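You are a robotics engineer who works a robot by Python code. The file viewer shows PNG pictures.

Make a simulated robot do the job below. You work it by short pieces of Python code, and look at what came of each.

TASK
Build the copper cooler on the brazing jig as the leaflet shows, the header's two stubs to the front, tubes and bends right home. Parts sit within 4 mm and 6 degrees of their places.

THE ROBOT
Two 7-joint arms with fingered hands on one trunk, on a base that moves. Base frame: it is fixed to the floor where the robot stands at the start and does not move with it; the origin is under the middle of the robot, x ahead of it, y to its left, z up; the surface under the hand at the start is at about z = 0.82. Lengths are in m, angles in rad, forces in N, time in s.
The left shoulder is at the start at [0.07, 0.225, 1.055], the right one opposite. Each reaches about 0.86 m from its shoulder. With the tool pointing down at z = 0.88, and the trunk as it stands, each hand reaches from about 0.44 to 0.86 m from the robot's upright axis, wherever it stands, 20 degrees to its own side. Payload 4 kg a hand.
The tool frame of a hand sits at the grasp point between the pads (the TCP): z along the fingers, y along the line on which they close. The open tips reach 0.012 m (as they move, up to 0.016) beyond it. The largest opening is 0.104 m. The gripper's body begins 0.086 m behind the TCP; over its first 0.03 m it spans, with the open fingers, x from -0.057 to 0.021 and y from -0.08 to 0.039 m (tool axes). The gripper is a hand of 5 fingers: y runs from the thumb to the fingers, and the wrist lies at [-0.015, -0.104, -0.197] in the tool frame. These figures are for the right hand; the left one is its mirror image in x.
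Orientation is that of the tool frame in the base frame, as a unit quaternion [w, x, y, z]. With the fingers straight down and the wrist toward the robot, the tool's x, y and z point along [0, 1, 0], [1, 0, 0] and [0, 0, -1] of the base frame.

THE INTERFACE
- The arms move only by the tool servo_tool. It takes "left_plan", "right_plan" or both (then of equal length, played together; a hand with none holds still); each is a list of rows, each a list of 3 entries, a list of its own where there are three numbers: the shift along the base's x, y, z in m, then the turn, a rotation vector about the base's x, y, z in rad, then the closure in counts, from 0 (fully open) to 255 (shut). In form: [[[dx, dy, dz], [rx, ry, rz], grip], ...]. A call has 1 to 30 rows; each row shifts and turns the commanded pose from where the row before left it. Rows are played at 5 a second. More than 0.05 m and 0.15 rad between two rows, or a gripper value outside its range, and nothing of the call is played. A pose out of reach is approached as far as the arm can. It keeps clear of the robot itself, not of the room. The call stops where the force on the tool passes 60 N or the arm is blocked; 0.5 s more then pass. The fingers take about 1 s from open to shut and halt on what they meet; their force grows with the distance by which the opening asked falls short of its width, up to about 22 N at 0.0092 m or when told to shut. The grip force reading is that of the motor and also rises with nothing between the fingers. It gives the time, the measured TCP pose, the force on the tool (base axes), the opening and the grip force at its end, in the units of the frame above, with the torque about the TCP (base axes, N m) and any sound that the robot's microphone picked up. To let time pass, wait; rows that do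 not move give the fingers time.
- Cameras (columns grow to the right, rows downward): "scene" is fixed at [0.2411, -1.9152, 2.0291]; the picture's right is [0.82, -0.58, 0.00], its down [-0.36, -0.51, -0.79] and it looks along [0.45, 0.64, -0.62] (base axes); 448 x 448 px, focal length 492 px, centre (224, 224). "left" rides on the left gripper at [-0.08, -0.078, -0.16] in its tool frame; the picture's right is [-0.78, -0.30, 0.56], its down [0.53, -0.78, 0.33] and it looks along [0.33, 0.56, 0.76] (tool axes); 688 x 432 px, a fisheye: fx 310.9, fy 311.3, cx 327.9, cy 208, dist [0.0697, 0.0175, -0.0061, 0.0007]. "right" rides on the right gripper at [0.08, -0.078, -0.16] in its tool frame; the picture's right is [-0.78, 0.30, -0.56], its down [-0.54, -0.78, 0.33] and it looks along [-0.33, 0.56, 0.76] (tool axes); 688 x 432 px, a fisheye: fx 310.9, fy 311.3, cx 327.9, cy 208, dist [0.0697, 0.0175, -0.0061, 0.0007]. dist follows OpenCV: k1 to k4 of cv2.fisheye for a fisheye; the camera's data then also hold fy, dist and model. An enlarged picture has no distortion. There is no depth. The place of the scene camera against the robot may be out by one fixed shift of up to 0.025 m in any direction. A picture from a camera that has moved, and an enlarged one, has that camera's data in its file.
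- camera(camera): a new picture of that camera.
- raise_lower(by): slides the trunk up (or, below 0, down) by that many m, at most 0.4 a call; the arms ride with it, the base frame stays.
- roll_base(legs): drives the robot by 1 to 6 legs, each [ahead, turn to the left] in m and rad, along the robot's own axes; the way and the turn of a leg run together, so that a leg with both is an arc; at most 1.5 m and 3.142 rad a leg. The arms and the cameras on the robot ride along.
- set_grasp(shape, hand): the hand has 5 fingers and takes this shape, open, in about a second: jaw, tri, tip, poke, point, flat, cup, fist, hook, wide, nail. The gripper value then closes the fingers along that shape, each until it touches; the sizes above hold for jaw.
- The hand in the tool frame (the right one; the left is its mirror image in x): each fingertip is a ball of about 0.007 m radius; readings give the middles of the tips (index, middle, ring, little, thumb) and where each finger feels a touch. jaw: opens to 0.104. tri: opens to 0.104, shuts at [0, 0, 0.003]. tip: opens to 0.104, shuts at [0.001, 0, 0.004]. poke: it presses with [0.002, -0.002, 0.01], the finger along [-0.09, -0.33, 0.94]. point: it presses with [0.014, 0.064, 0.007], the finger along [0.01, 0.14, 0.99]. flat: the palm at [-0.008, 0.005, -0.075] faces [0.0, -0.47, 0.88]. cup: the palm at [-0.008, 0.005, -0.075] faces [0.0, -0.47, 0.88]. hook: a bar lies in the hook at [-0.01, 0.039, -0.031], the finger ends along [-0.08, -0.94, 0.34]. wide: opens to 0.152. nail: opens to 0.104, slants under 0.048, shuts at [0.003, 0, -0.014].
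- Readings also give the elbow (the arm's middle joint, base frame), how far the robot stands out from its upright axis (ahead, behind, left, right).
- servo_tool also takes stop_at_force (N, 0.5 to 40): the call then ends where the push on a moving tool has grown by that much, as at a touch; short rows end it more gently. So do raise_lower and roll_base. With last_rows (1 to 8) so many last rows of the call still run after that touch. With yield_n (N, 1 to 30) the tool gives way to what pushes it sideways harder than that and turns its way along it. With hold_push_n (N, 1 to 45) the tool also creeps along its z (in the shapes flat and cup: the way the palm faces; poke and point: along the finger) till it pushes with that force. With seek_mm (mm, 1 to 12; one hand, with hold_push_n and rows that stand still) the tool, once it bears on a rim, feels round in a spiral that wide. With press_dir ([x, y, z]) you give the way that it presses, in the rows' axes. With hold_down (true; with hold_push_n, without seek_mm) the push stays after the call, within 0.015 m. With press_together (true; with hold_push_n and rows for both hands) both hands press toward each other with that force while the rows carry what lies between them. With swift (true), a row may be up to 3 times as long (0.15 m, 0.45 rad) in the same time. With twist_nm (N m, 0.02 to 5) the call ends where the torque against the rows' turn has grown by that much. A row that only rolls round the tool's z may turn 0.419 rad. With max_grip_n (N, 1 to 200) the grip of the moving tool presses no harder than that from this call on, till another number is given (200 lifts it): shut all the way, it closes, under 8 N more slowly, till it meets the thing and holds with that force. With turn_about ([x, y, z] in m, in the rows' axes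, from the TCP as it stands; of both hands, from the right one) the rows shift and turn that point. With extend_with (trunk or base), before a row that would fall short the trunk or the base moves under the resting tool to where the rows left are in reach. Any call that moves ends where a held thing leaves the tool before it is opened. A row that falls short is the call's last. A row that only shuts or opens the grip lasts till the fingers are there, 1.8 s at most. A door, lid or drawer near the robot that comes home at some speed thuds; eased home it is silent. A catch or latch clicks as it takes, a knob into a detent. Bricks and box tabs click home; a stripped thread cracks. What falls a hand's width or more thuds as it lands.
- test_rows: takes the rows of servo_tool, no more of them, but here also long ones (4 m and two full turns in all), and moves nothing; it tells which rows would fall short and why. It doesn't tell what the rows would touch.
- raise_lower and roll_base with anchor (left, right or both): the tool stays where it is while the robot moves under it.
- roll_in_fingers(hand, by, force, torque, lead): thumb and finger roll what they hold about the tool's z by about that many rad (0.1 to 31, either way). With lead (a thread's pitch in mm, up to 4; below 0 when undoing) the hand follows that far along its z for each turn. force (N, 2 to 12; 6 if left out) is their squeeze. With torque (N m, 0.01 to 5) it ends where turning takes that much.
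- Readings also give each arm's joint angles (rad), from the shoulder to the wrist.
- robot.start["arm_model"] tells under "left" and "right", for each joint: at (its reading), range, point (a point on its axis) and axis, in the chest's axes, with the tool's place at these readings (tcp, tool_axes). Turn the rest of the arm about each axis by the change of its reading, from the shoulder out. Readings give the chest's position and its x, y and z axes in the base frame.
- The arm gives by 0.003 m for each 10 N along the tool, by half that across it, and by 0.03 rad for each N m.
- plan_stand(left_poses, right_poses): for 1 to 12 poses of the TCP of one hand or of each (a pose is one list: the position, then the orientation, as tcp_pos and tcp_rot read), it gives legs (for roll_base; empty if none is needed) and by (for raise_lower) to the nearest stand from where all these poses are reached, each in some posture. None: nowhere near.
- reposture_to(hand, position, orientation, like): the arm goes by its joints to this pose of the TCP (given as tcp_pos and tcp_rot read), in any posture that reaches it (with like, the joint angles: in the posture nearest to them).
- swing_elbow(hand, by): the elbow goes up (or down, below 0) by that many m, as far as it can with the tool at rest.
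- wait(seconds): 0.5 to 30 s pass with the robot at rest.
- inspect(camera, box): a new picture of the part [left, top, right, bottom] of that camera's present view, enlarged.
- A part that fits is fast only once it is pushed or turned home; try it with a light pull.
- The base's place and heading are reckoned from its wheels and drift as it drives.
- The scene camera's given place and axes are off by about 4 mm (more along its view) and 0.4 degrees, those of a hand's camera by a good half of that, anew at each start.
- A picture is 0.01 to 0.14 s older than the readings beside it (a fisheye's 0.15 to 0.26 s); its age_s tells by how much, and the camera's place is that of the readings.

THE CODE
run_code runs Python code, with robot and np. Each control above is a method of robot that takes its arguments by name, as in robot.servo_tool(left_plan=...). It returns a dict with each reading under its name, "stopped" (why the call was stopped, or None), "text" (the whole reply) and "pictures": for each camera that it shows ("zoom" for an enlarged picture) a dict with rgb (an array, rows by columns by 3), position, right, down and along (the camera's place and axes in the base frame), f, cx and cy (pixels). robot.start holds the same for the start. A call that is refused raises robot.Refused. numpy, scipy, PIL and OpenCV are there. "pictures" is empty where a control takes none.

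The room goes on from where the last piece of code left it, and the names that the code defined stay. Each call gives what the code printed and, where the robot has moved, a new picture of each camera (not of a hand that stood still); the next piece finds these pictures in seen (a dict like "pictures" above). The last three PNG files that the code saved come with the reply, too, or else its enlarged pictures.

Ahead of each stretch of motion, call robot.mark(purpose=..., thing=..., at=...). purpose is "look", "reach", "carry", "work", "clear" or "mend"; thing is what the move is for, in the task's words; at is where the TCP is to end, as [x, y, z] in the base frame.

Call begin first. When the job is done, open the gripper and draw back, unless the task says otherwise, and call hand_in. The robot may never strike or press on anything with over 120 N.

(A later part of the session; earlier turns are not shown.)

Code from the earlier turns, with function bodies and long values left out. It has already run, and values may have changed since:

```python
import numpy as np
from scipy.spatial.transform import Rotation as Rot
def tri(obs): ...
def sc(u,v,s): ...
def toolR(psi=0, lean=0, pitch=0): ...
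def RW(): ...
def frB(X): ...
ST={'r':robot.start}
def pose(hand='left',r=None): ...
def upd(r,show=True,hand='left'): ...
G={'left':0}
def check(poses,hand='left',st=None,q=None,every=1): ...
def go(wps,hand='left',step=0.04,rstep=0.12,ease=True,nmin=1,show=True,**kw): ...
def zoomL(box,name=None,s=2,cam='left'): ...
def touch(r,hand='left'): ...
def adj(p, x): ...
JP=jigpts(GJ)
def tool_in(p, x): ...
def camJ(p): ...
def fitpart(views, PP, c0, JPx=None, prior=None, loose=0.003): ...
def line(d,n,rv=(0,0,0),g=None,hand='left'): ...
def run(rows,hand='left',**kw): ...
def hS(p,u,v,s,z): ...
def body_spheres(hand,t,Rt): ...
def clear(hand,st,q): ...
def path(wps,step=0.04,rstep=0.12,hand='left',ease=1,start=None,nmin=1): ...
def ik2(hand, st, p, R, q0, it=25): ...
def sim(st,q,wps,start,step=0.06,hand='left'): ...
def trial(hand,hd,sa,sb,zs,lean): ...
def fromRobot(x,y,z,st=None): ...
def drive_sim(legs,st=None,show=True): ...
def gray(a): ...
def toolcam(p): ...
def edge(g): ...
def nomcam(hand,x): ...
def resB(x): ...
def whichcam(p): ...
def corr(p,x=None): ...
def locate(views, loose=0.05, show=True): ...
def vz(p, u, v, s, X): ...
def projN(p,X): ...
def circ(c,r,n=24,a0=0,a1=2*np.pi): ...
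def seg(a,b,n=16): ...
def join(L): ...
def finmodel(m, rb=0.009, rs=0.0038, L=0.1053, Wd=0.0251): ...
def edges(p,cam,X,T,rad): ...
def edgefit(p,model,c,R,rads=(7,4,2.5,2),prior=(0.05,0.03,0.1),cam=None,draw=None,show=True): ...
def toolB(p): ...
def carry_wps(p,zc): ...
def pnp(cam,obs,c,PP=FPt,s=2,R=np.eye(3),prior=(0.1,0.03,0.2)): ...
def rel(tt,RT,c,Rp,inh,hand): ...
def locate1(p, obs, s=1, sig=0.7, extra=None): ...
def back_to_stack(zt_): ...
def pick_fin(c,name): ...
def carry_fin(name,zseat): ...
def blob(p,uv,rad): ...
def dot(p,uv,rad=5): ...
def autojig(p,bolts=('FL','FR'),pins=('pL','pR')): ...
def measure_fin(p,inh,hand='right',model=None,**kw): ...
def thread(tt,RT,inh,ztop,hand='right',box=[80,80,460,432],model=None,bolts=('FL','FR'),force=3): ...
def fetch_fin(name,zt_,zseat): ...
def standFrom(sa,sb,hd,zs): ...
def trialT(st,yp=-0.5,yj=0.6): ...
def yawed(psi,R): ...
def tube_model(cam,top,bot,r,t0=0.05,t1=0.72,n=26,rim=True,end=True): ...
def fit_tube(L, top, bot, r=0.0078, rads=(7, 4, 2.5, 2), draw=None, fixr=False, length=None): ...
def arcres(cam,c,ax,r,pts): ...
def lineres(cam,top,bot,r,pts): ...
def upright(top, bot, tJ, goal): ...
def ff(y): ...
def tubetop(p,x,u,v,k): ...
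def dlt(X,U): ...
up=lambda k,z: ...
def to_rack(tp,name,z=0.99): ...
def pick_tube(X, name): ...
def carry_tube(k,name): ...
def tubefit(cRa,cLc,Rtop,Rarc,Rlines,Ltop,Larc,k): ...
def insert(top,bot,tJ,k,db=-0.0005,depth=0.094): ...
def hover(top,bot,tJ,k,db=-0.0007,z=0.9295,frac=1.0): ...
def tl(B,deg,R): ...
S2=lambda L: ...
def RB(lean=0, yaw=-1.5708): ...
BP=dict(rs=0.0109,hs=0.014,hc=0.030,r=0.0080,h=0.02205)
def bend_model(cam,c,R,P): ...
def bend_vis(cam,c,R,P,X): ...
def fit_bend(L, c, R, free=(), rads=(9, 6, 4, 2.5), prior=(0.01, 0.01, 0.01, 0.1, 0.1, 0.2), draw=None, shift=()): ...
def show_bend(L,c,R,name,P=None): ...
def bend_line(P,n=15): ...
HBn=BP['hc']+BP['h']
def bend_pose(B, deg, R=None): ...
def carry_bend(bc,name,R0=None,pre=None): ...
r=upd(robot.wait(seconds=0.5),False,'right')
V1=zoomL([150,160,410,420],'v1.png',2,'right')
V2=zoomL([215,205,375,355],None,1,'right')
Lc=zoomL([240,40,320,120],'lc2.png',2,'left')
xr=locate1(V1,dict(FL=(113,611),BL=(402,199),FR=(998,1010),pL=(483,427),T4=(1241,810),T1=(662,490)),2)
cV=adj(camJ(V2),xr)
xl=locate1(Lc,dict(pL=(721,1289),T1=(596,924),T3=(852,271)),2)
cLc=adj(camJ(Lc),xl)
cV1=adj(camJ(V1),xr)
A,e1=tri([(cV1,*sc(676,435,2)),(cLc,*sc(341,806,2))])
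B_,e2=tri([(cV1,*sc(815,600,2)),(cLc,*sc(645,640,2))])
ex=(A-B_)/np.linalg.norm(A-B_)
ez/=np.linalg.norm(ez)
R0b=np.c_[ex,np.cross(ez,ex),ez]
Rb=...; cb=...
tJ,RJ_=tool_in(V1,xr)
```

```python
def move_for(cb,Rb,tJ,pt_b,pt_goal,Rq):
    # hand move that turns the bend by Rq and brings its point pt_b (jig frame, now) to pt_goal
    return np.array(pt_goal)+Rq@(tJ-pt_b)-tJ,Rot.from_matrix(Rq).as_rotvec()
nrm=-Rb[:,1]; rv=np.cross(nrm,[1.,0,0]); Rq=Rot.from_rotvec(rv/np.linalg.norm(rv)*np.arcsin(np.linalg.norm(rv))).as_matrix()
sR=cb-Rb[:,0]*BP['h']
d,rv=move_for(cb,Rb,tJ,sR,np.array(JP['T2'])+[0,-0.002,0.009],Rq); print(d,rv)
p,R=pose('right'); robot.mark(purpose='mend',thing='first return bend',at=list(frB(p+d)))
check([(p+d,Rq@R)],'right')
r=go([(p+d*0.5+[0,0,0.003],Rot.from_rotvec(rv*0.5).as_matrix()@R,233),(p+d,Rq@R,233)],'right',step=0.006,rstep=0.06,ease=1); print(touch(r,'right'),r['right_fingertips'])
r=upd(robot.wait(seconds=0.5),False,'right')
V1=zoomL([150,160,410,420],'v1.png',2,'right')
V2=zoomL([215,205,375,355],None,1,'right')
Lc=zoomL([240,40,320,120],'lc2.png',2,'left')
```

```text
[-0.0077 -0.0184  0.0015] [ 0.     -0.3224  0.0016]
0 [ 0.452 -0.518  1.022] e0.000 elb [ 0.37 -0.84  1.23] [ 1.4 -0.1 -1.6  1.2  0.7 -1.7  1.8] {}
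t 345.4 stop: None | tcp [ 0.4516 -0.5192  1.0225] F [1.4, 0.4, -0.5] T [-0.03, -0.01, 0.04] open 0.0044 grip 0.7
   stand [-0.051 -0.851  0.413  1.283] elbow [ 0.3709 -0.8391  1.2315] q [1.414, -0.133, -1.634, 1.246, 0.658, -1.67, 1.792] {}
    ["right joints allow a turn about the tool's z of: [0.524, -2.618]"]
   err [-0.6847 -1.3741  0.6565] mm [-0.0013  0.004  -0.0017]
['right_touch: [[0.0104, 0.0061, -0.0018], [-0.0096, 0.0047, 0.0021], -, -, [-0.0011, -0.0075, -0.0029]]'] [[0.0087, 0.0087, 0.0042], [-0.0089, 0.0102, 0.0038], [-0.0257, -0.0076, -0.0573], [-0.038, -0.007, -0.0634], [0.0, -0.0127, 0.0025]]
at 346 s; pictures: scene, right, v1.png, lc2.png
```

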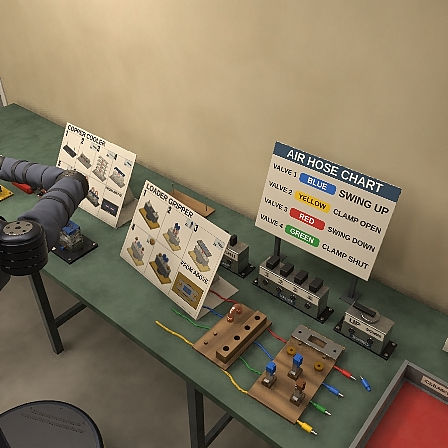

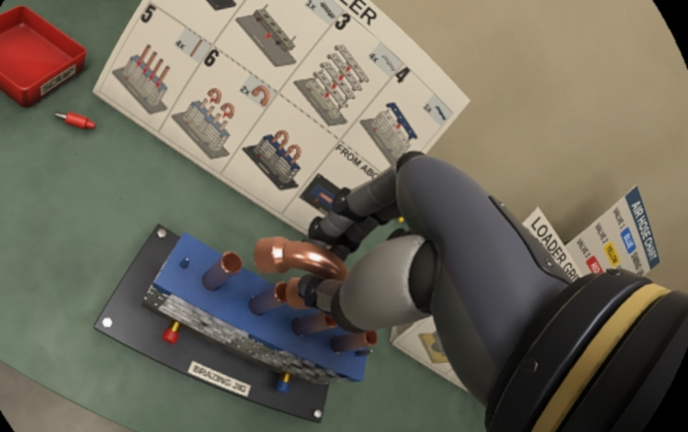

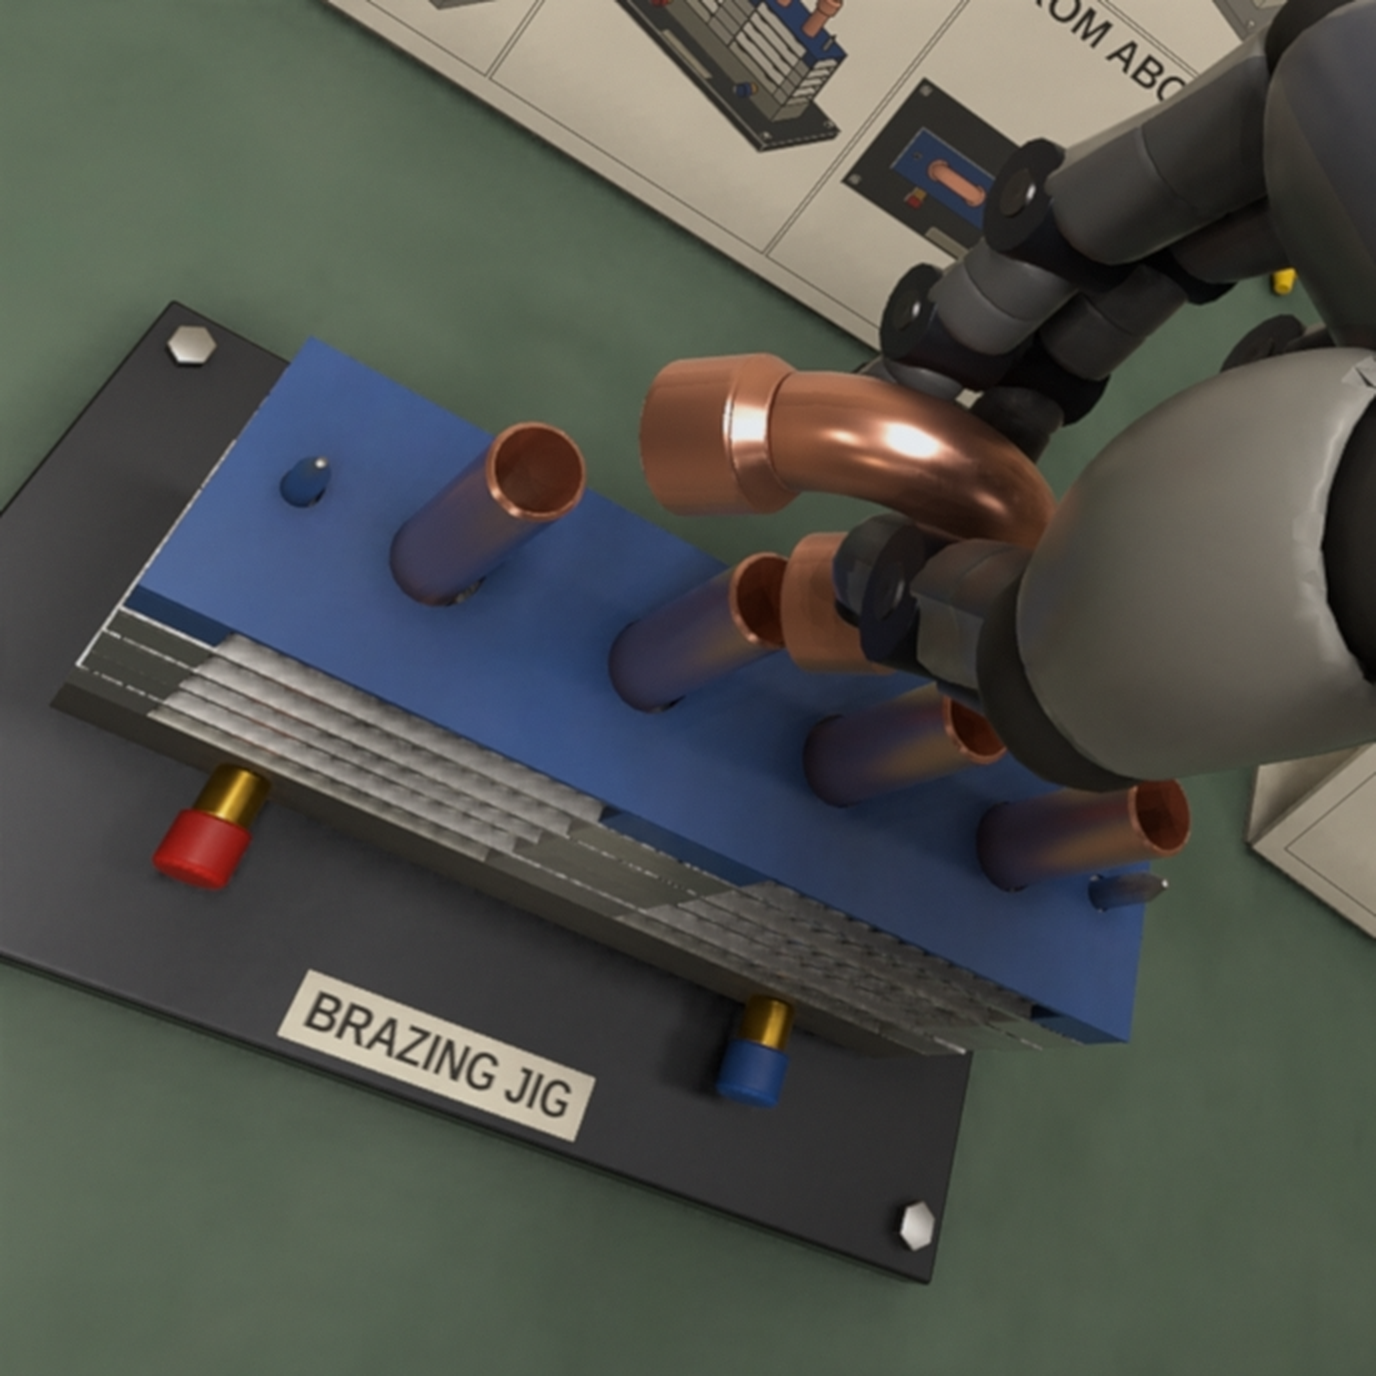

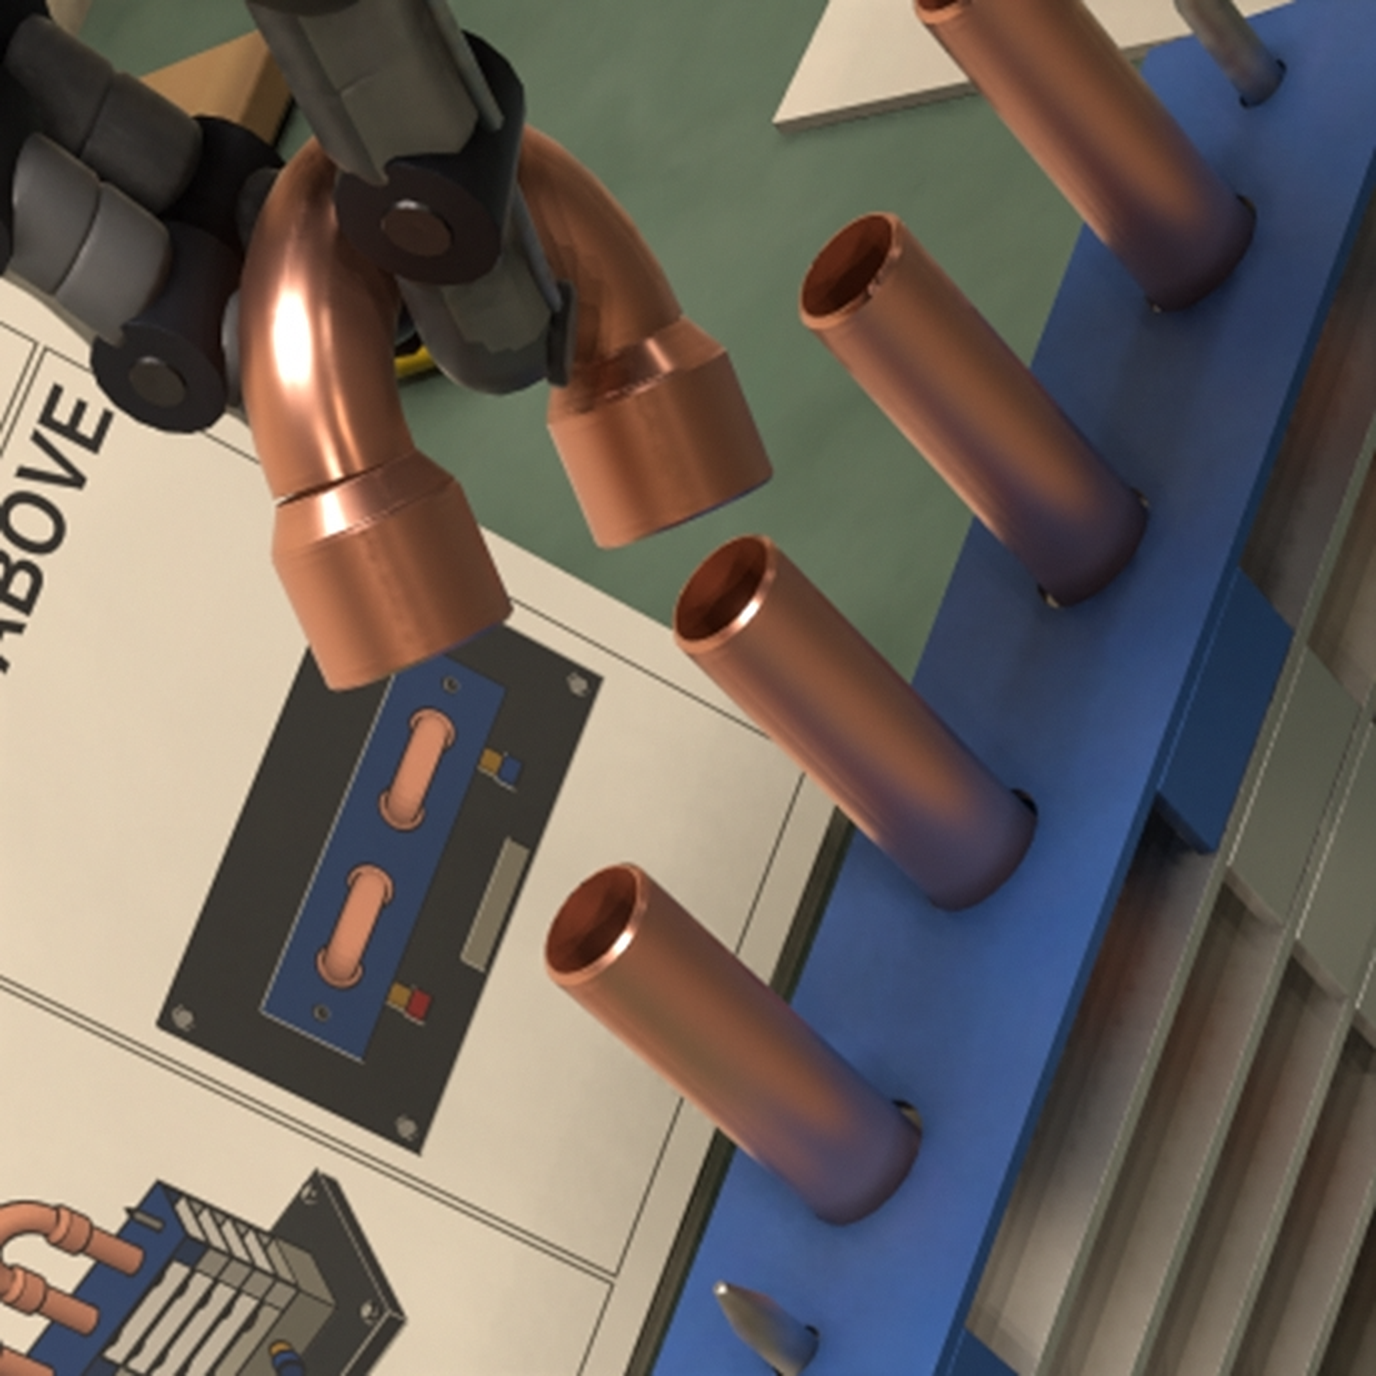

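```python
inR=RJ_.T@Rb; inC=RJ_.T@(cb-tJ)
xr=locate1(V1,dict(BL=(191,345),FR=(917,1225),pL=(320,463),pR=(1165,884),T1=(535,471),T4=(1159,816)),2); cV=adj(camJ(V2),xr); cLc=adj(camJ(Lc),xl)
tJ,RJ_=tool_in(V1,xr)
cb,Rb,_=fit_bend([(V2,cV),(Lc,cLc)],tJ+RJ_@inC,RJ_@inR,rads=(12,8,5,3.5,2.5),prior=(0.005,0.005,0.005,0.2,0.2,0.2),draw='bf4.png')
print(Rb); print('sockets',cb+Rb[:,0]*BP['h'],cb-Rb[:,0]*BP['h'],JP['T1'],JP['T2']); print('arc centre in tool',RJ_.T@(cb+Rb[:,2]*BP['hc']-tJ))
```

```text
cam corr [ 0.0015 -0.0024 -0.0003  0.0026  0.0012  0.0027] [-0.  -0.4 -0.1  0.3 -1.   0.1 -1.1  0.5  1.4  0.5  0.5 -1.2]
bend c [ 0.4495 -0.5075  0.9943] rot [ 0.462 -0.419  1.527] {} [] n [62, 77] med 0.32
[[ 0.0057 -0.9996  0.0269]
 [ 0.8461 -0.0095 -0.533 ]
 [ 0.5331  0.0258  0.8457]]
sockets [ 0.4496 -0.4888  1.006 ] [ 0.4493 -0.5261  0.9825] [0.4507, -0.4789, 0.9733] [np.float64(0.4504549281204198), np.float64(-0.5231635141965028), np.float64(0.9733365229603977)]
arc centre in tool [ 0.0044 -0.0048  0.012 ]
at 346 s; pictures: bf4.png
```

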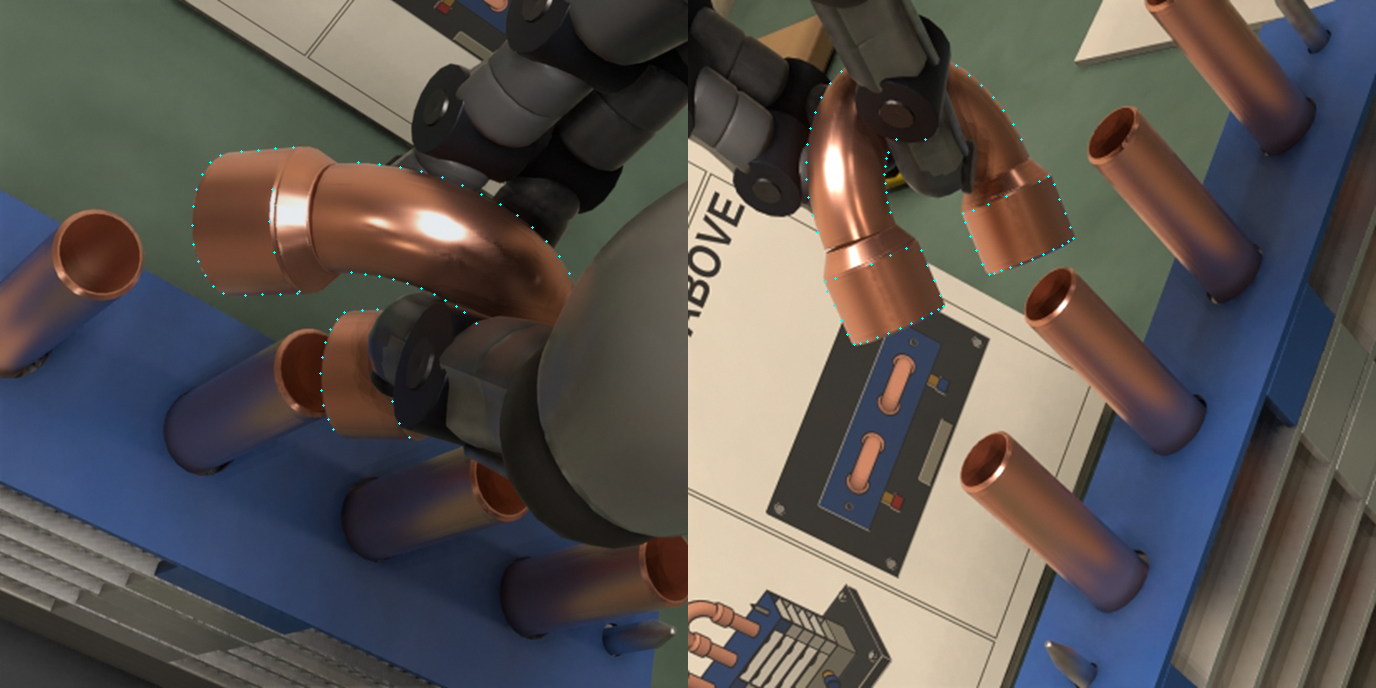

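```python
sR=cb-Rb[:,0]*BP['h']; p,R=pose('right'); goal=np.array(JP['T2'])+[0,-0.001,0]
for dg in(0,10,16,22,27,32):
    Rq=Rot.from_euler('x',-np.radians(dg)).as_matrix(); d,rv=move_for(cb,Rb,tJ,sR,goal,Rq); print(dg,np.round(d,4),end=' '); check([(p+d,Rq@R)],'right')
    n=max(1,int(np.ceil(np.radians(dg)/0.1))); print('   ',robot.test_rows(right_plan=line(d,n,rv,hand='right'))['text'][:150].split('\n')[0])
```

```text
0 [ 0.0011  0.002  -0.0092] 0 [ 0.453 -0.517  1.013] e0.000 elb [ 0.37 -0.84  1.23] [ 1.4 -0.2 -1.6  1.2  0.7 -1.7  1.8] {}
    every row is in reach
10 [ 0.0011  0.0087 -0.0106] 0 [ 0.453 -0.51   1.012] e0.000 elb [ 0.34 -0.8   1.23] [ 1.4 -0.3 -1.7  1.   0.7 -1.7  1.6] {}
    every row is in reach
16 [ 0.0011  0.0126 -0.0121] 0 [ 0.453 -0.507  1.01 ] e0.000 elb [ 0.31 -0.78  1.24] [ 1.4 -0.4 -1.7  0.8  0.7 -1.7  1.5] {}
    every row is in reach
22 [ 0.0011  0.0163 -0.0139] 0 [ 0.453 -0.503  1.008] e0.072 elb [ 0.31 -0.78  1.22] [ 1.3 -0.4 -1.6  0.6  0.6 -1.7  1.3] {}
    right hand would fall short: row 4 (row 4: the arm can't take that pose from this posture; short by 0.006 m and 0.105 rad; no clear posture reaches th
27 [ 0.0011  0.0192 -0.0157] 0 [ 0.453 -0.5    1.007] e0.148 elb [ 0.31 -0.78  1.21] [ 1.3 -0.4 -1.6  0.5  0.5 -1.7  1.2] {}
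    right hand would fall short: row 4, 5 (row 4: the arm would meet the robot's body; short by 0.005 m and 0.087 rad; no clear posture reaches the last p
32 [ 0.0011  0.022  -0.0178] 0 [ 0.453 -0.497  1.005] e0.128 elb [ 0.31 -0.78  1.21] [ 1.3 -0.4 -1.6  0.2  0.5 -1.7  1.1] {}
    right hand would fall short: row 4, 5, 6 (row 4: the arm would meet the robot's body; short by 0.005 m and 0.087 rad; no clear posture reaches the las
at 346 s; pictures: scene
```

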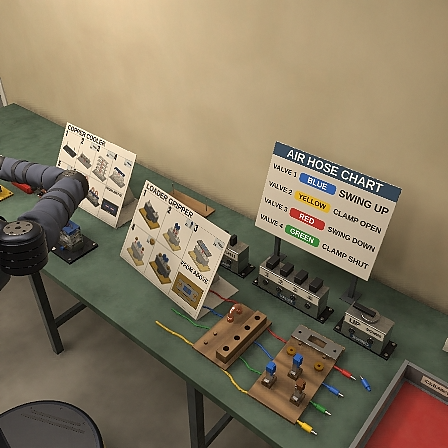

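```python
C0=cb+Rb[:,2]*BP['hc']; offT=tJ-C0; T2p=np.array(JP['T2'])
def Rx(a): return Rot.from_euler('x',a).as_matrix()
def pivot_rows(steps,tcur,psi0=0):
    rows=[]; pp=tcur.copy(); ps=psi0
    for phi,psi,db,dz in steps:
        C=T2p+[0,db,dz]+Rx(np.radians(phi))@np.array([0,BP['h'],BP['hc']]); t=C+Rx(-np.radians(psi))@offT
        rows.append([list(map(float,RW()@(t-pp))),list(map(float,RW()@np.array([-np.radians(psi-ps),0,0]))),233]); pp=t; ps=psi
    return rows,pp
rows,pp=pivot_rows([(32,0,-0.0025,0.005),(32,0,-0.002,0.001),(30,2,-0.001,-0.001),(26,6,0,-0.001),(21,10,0.0005,-0.001),(17,14,0.001,-0.001)],tJ)
robot.mark(purpose='carry',thing='first return bend',at=list(frB([0.453,-0.50,0.995])))
r=run(rows+line([0,0,0],1,hand='right'),'right',stop_at_force=3.5); print(touch(r,'right'),r['right_fingertips'])
V1=zoomL([150,160,410,420],'v1.png',2,'right')
V2=zoomL([215,205,375,355],None,1,'right')
Lc=zoomL([240,40,320,120],'lc2.png',2,'left')
```

```text
t 347.7 stop: None | tcp [ 0.4523 -0.5043  1.0085] F [0.0, -0.2, 0.2] T [-0.04, 0.01, 0.02] open 0.0043 grip 0.5
   stand [-0.051 -0.851  0.413  1.283] elbow [ 0.3221 -0.7821  1.2283] q [1.401, -0.354, -1.665, 0.864, 0.688, -1.698, 1.538] {}
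    ["right joints allow a turn about the tool's z of: [0.0, -2.094]"]
['right_touch: [[0.0115, 0.005, -0.0015], [-0.0098, 0.0053, 0.0023], -, -, [-0.0009, -0.0071, -0.0028]]'] [[0.0087, 0.0087, 0.0042], [-0.0089, 0.0102, 0.0038], [-0.0257, -0.0076, -0.0573], [-0.038, -0.007, -0.0634], [0.0, -0.0127, 0.0025]]
at 348 s; pictures: scene, right, v1.png, lc2.png
```

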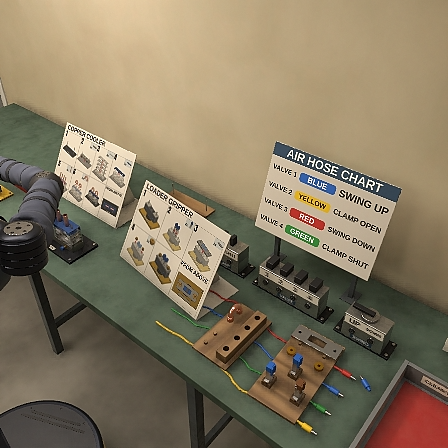

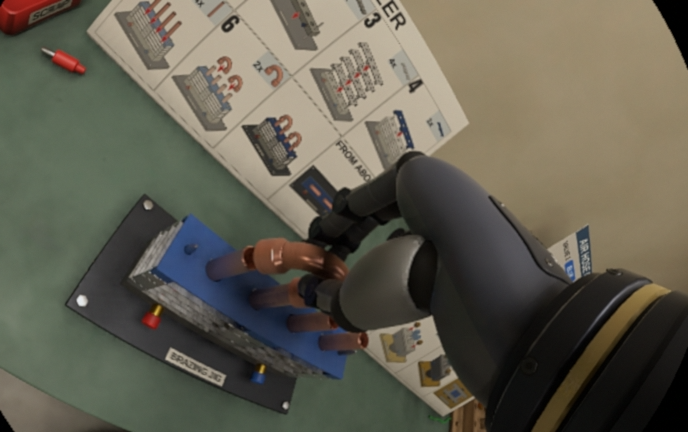

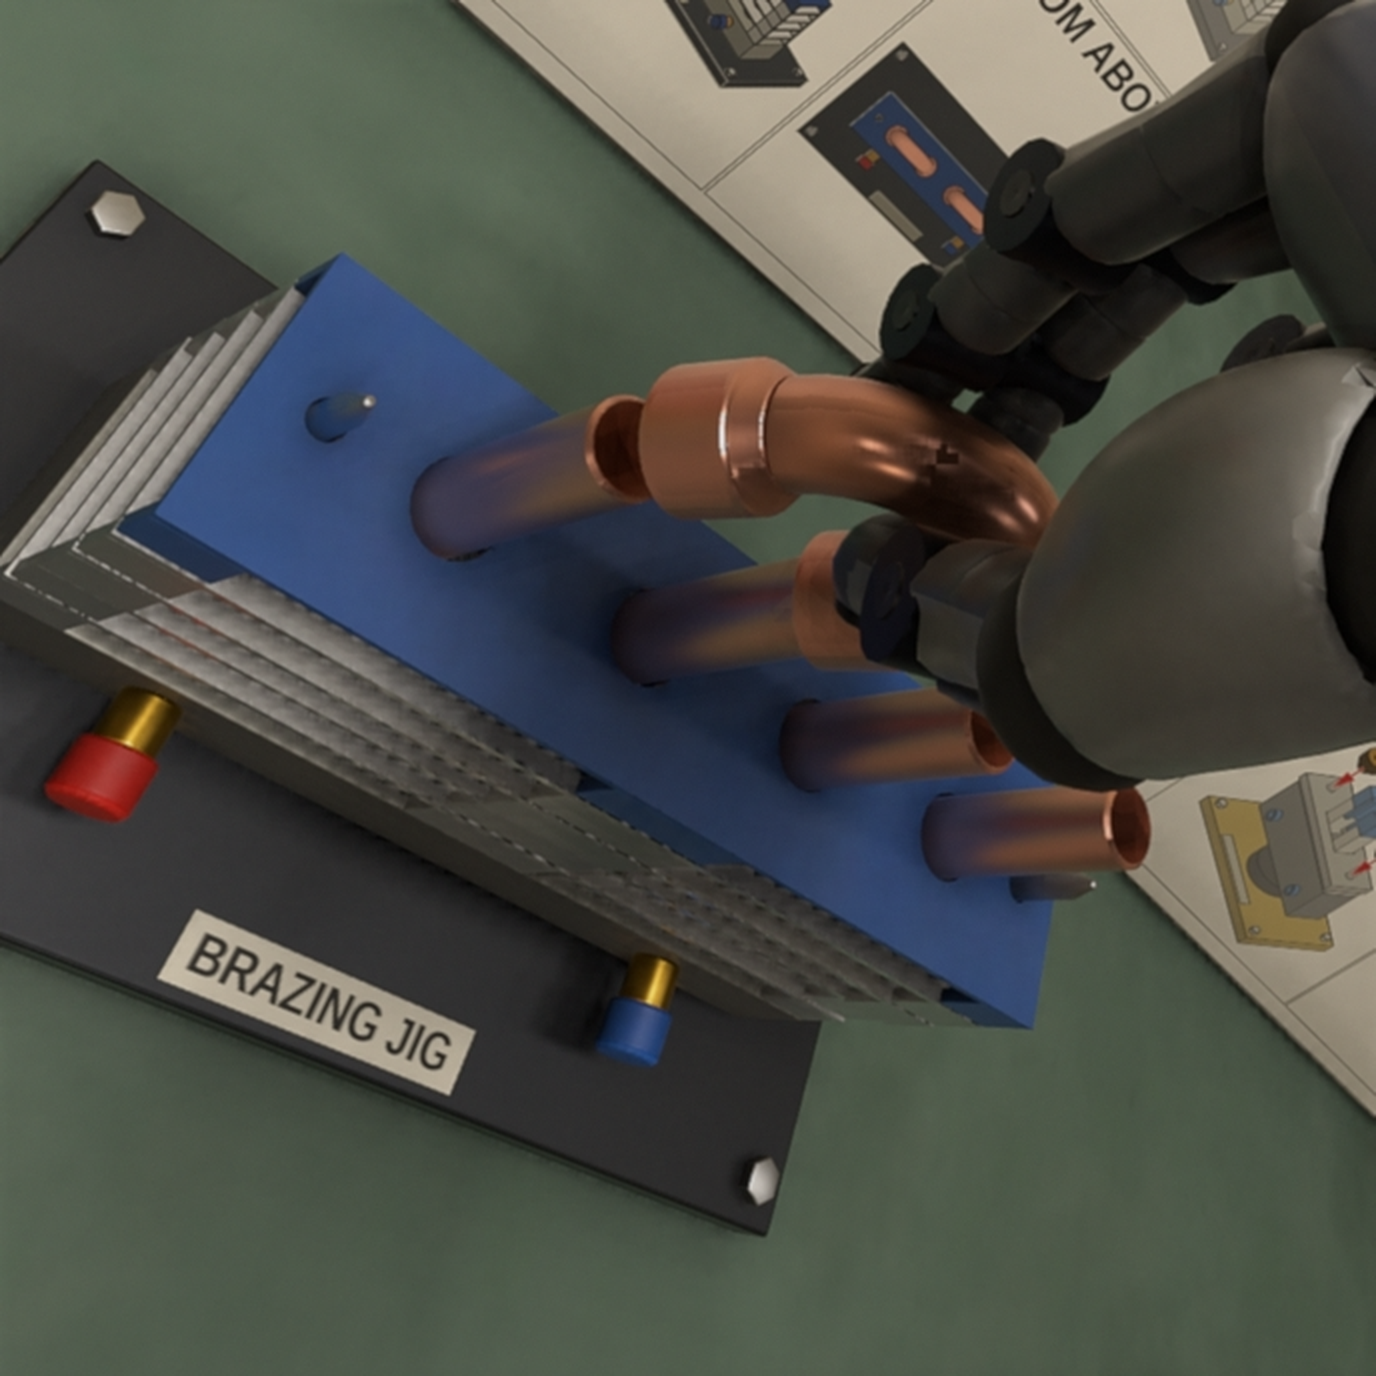

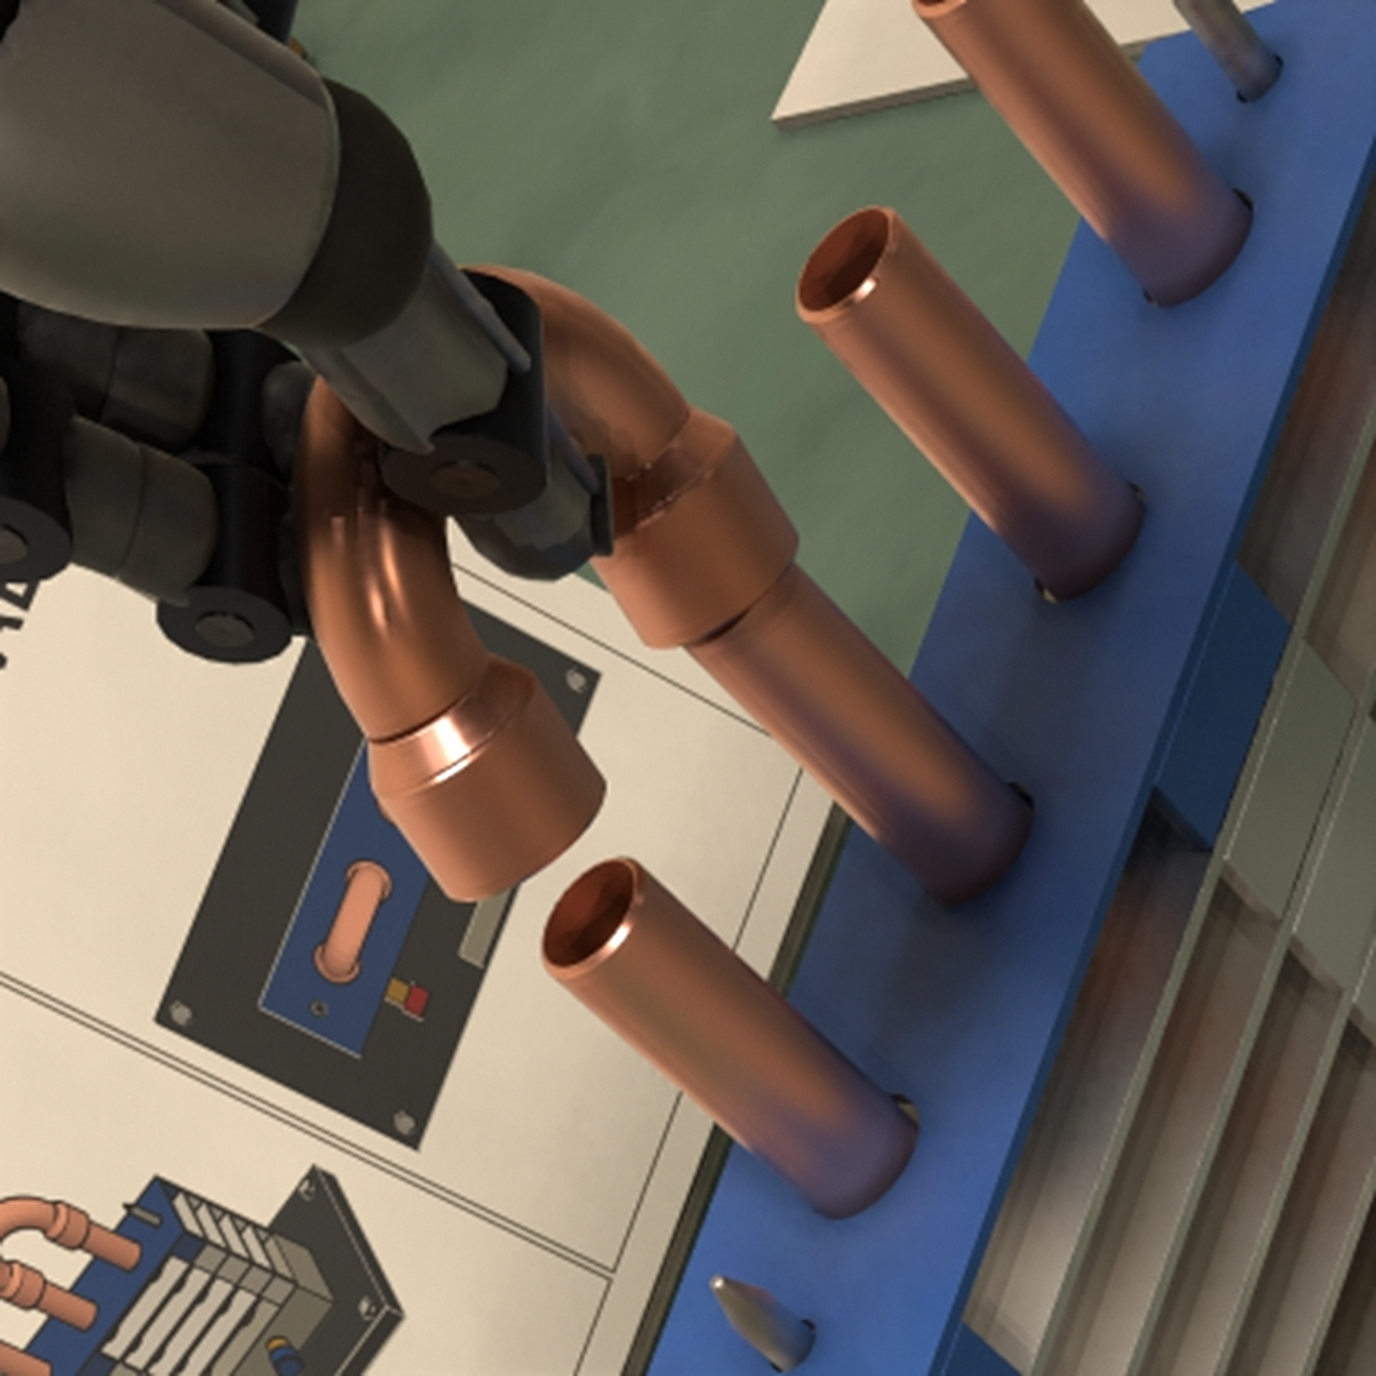

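```python
inR=RJ_.T@Rb; inC=RJ_.T@(cb-tJ)
xr=locate1(V1,dict(BL=(117,213),FR=(763,1181),pL=(369,402),pR=(1093,885),T4=(1127,829)),2); cV=adj(camJ(V2),xr)
xl=locate1(Lc,dict(pL=(718,1282),T1=(593,917),T3=(849,265)),2); cLc=adj(camJ(Lc),xl)
tJ,RJ_=tool_in(V1,xr)
cb,Rb,_=fit_bend([(V2,cV),(Lc,cLc)],tJ+RJ_@inC,RJ_@inR,rads=(12,8,5,3.5,2.5),prior=(0.005,0.005,0.005,0.2,0.2,0.2),draw='bf.png')
print(Rb); print('sockets',cb+Rb[:,0]*BP['h'],cb-Rb[:,0]*BP['h']); print('arc centre in tool',RJ_.T@(cb+Rb[:,2]*BP['hc']-tJ),tJ)
```

```text
cam corr [ 0.001  -0.0002 -0.0005 -0.0018 -0.0004  0.0024] [ 0.5  0.2  0.1 -0.2 -0.6  0.1 -0.5  0.4  0.6 -0.6]
  cam corr [-0.0009  0.0027 -0.0006  0.0007  0.0012  0.0018] [ 0.4  0.3  0.1 -0.2 -0.4  0.1]
bend c [ 0.4499 -0.5008  0.9791] rot [ 0.241 -0.214  1.575] {} [] n [48, 68] med 0.41
[[-0.0131 -0.9997  0.0194]
 [ 0.9584 -0.018  -0.2849]
 [ 0.2852  0.0149  0.9584]]
sockets [ 0.4496 -0.4797  0.9854] [ 0.4501 -0.522   0.9728]
arc centre in tool [ 0.0019 -0.0048  0.0115] [ 0.4532 -0.5048  1.0082]
at 348 s; pictures: bf.png
```

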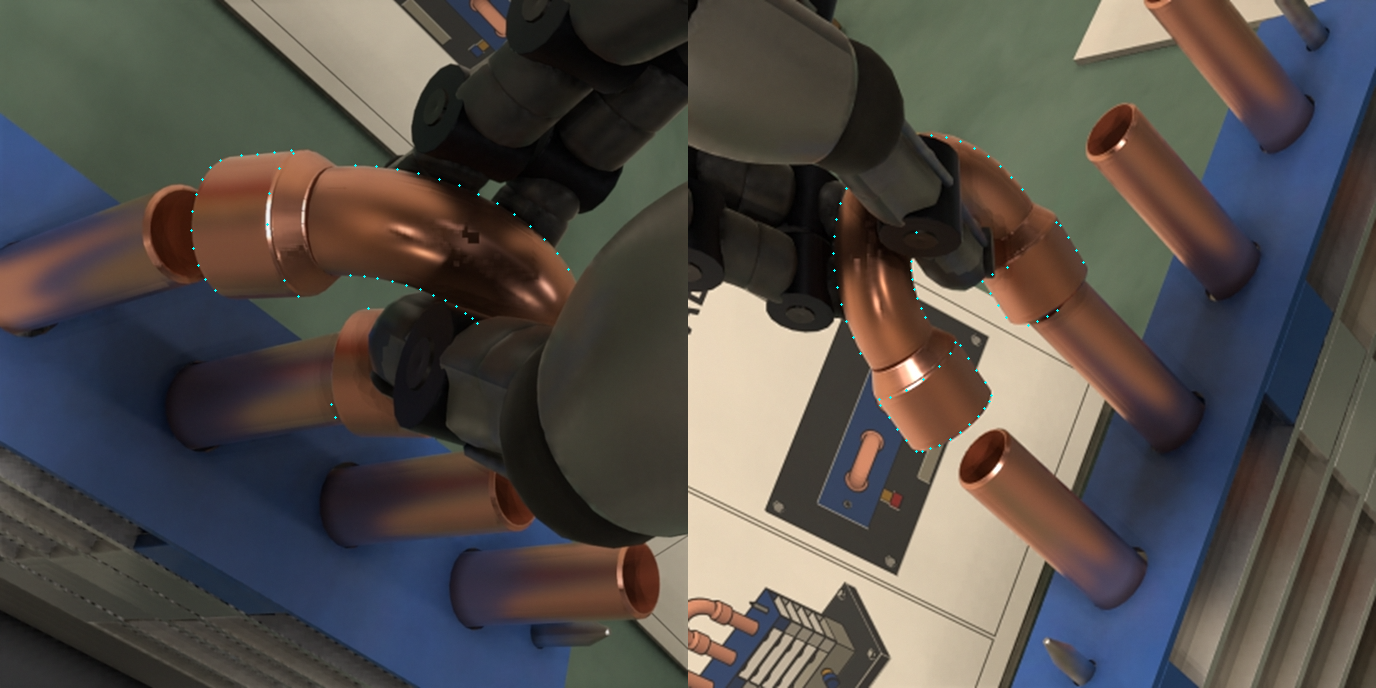

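```python
rows=sum([line(d,1,hand='right') for d in([0.0004,0.001,-0.0025],[0.0004,0.0013,-0.0025],[0.0002,0.0012,-0.0025],[0,0.0006,-0.0025],[0,0,-0.0025],[0,0,-0.0025],[0,0,0])],[])
r=run(rows,'right',stop_at_force=3.5); print(touch(r,'right'),r['right_fingertips'])
V1=zoomL([150,160,410,420],'v1.png',2,'right')
V2=zoomL([215,205,375,355],None,1,'right')
Lc=zoomL([240,40,320,120],'lc2.png',2,'left')
```

```text
t 349.2 stop: None | tcp [ 0.4545 -0.5025  1.004 ] F [0.6, 0.5, -0.1] T [0.02, 0.05, -0.02] open 0.0043 grip 0.3
   stand [-0.051 -0.851  0.413  1.283] elbow [ 0.3173 -0.7812  1.2235] q [1.391, -0.368, -1.67, 0.831, 0.681, -1.679, 1.531] {}
    ["right joints allow a turn about the tool's z of: [0.0, -2.094]"]
['right_touch: [[0.0103, 0.0052, -0.0028], [-0.0096, 0.005, 0.001], -, -, [-0.0006, -0.0069, -0.004]]'] [[0.0087, 0.0087, 0.0042], [-0.0089, 0.0102, 0.0038], [-0.0257, -0.0076, -0.0573], [-0.038, -0.007, -0.0634], [0.0, -0.0127, 0.0025]]
at 349 s; pictures: scene, right, v1.png, lc2.png
```

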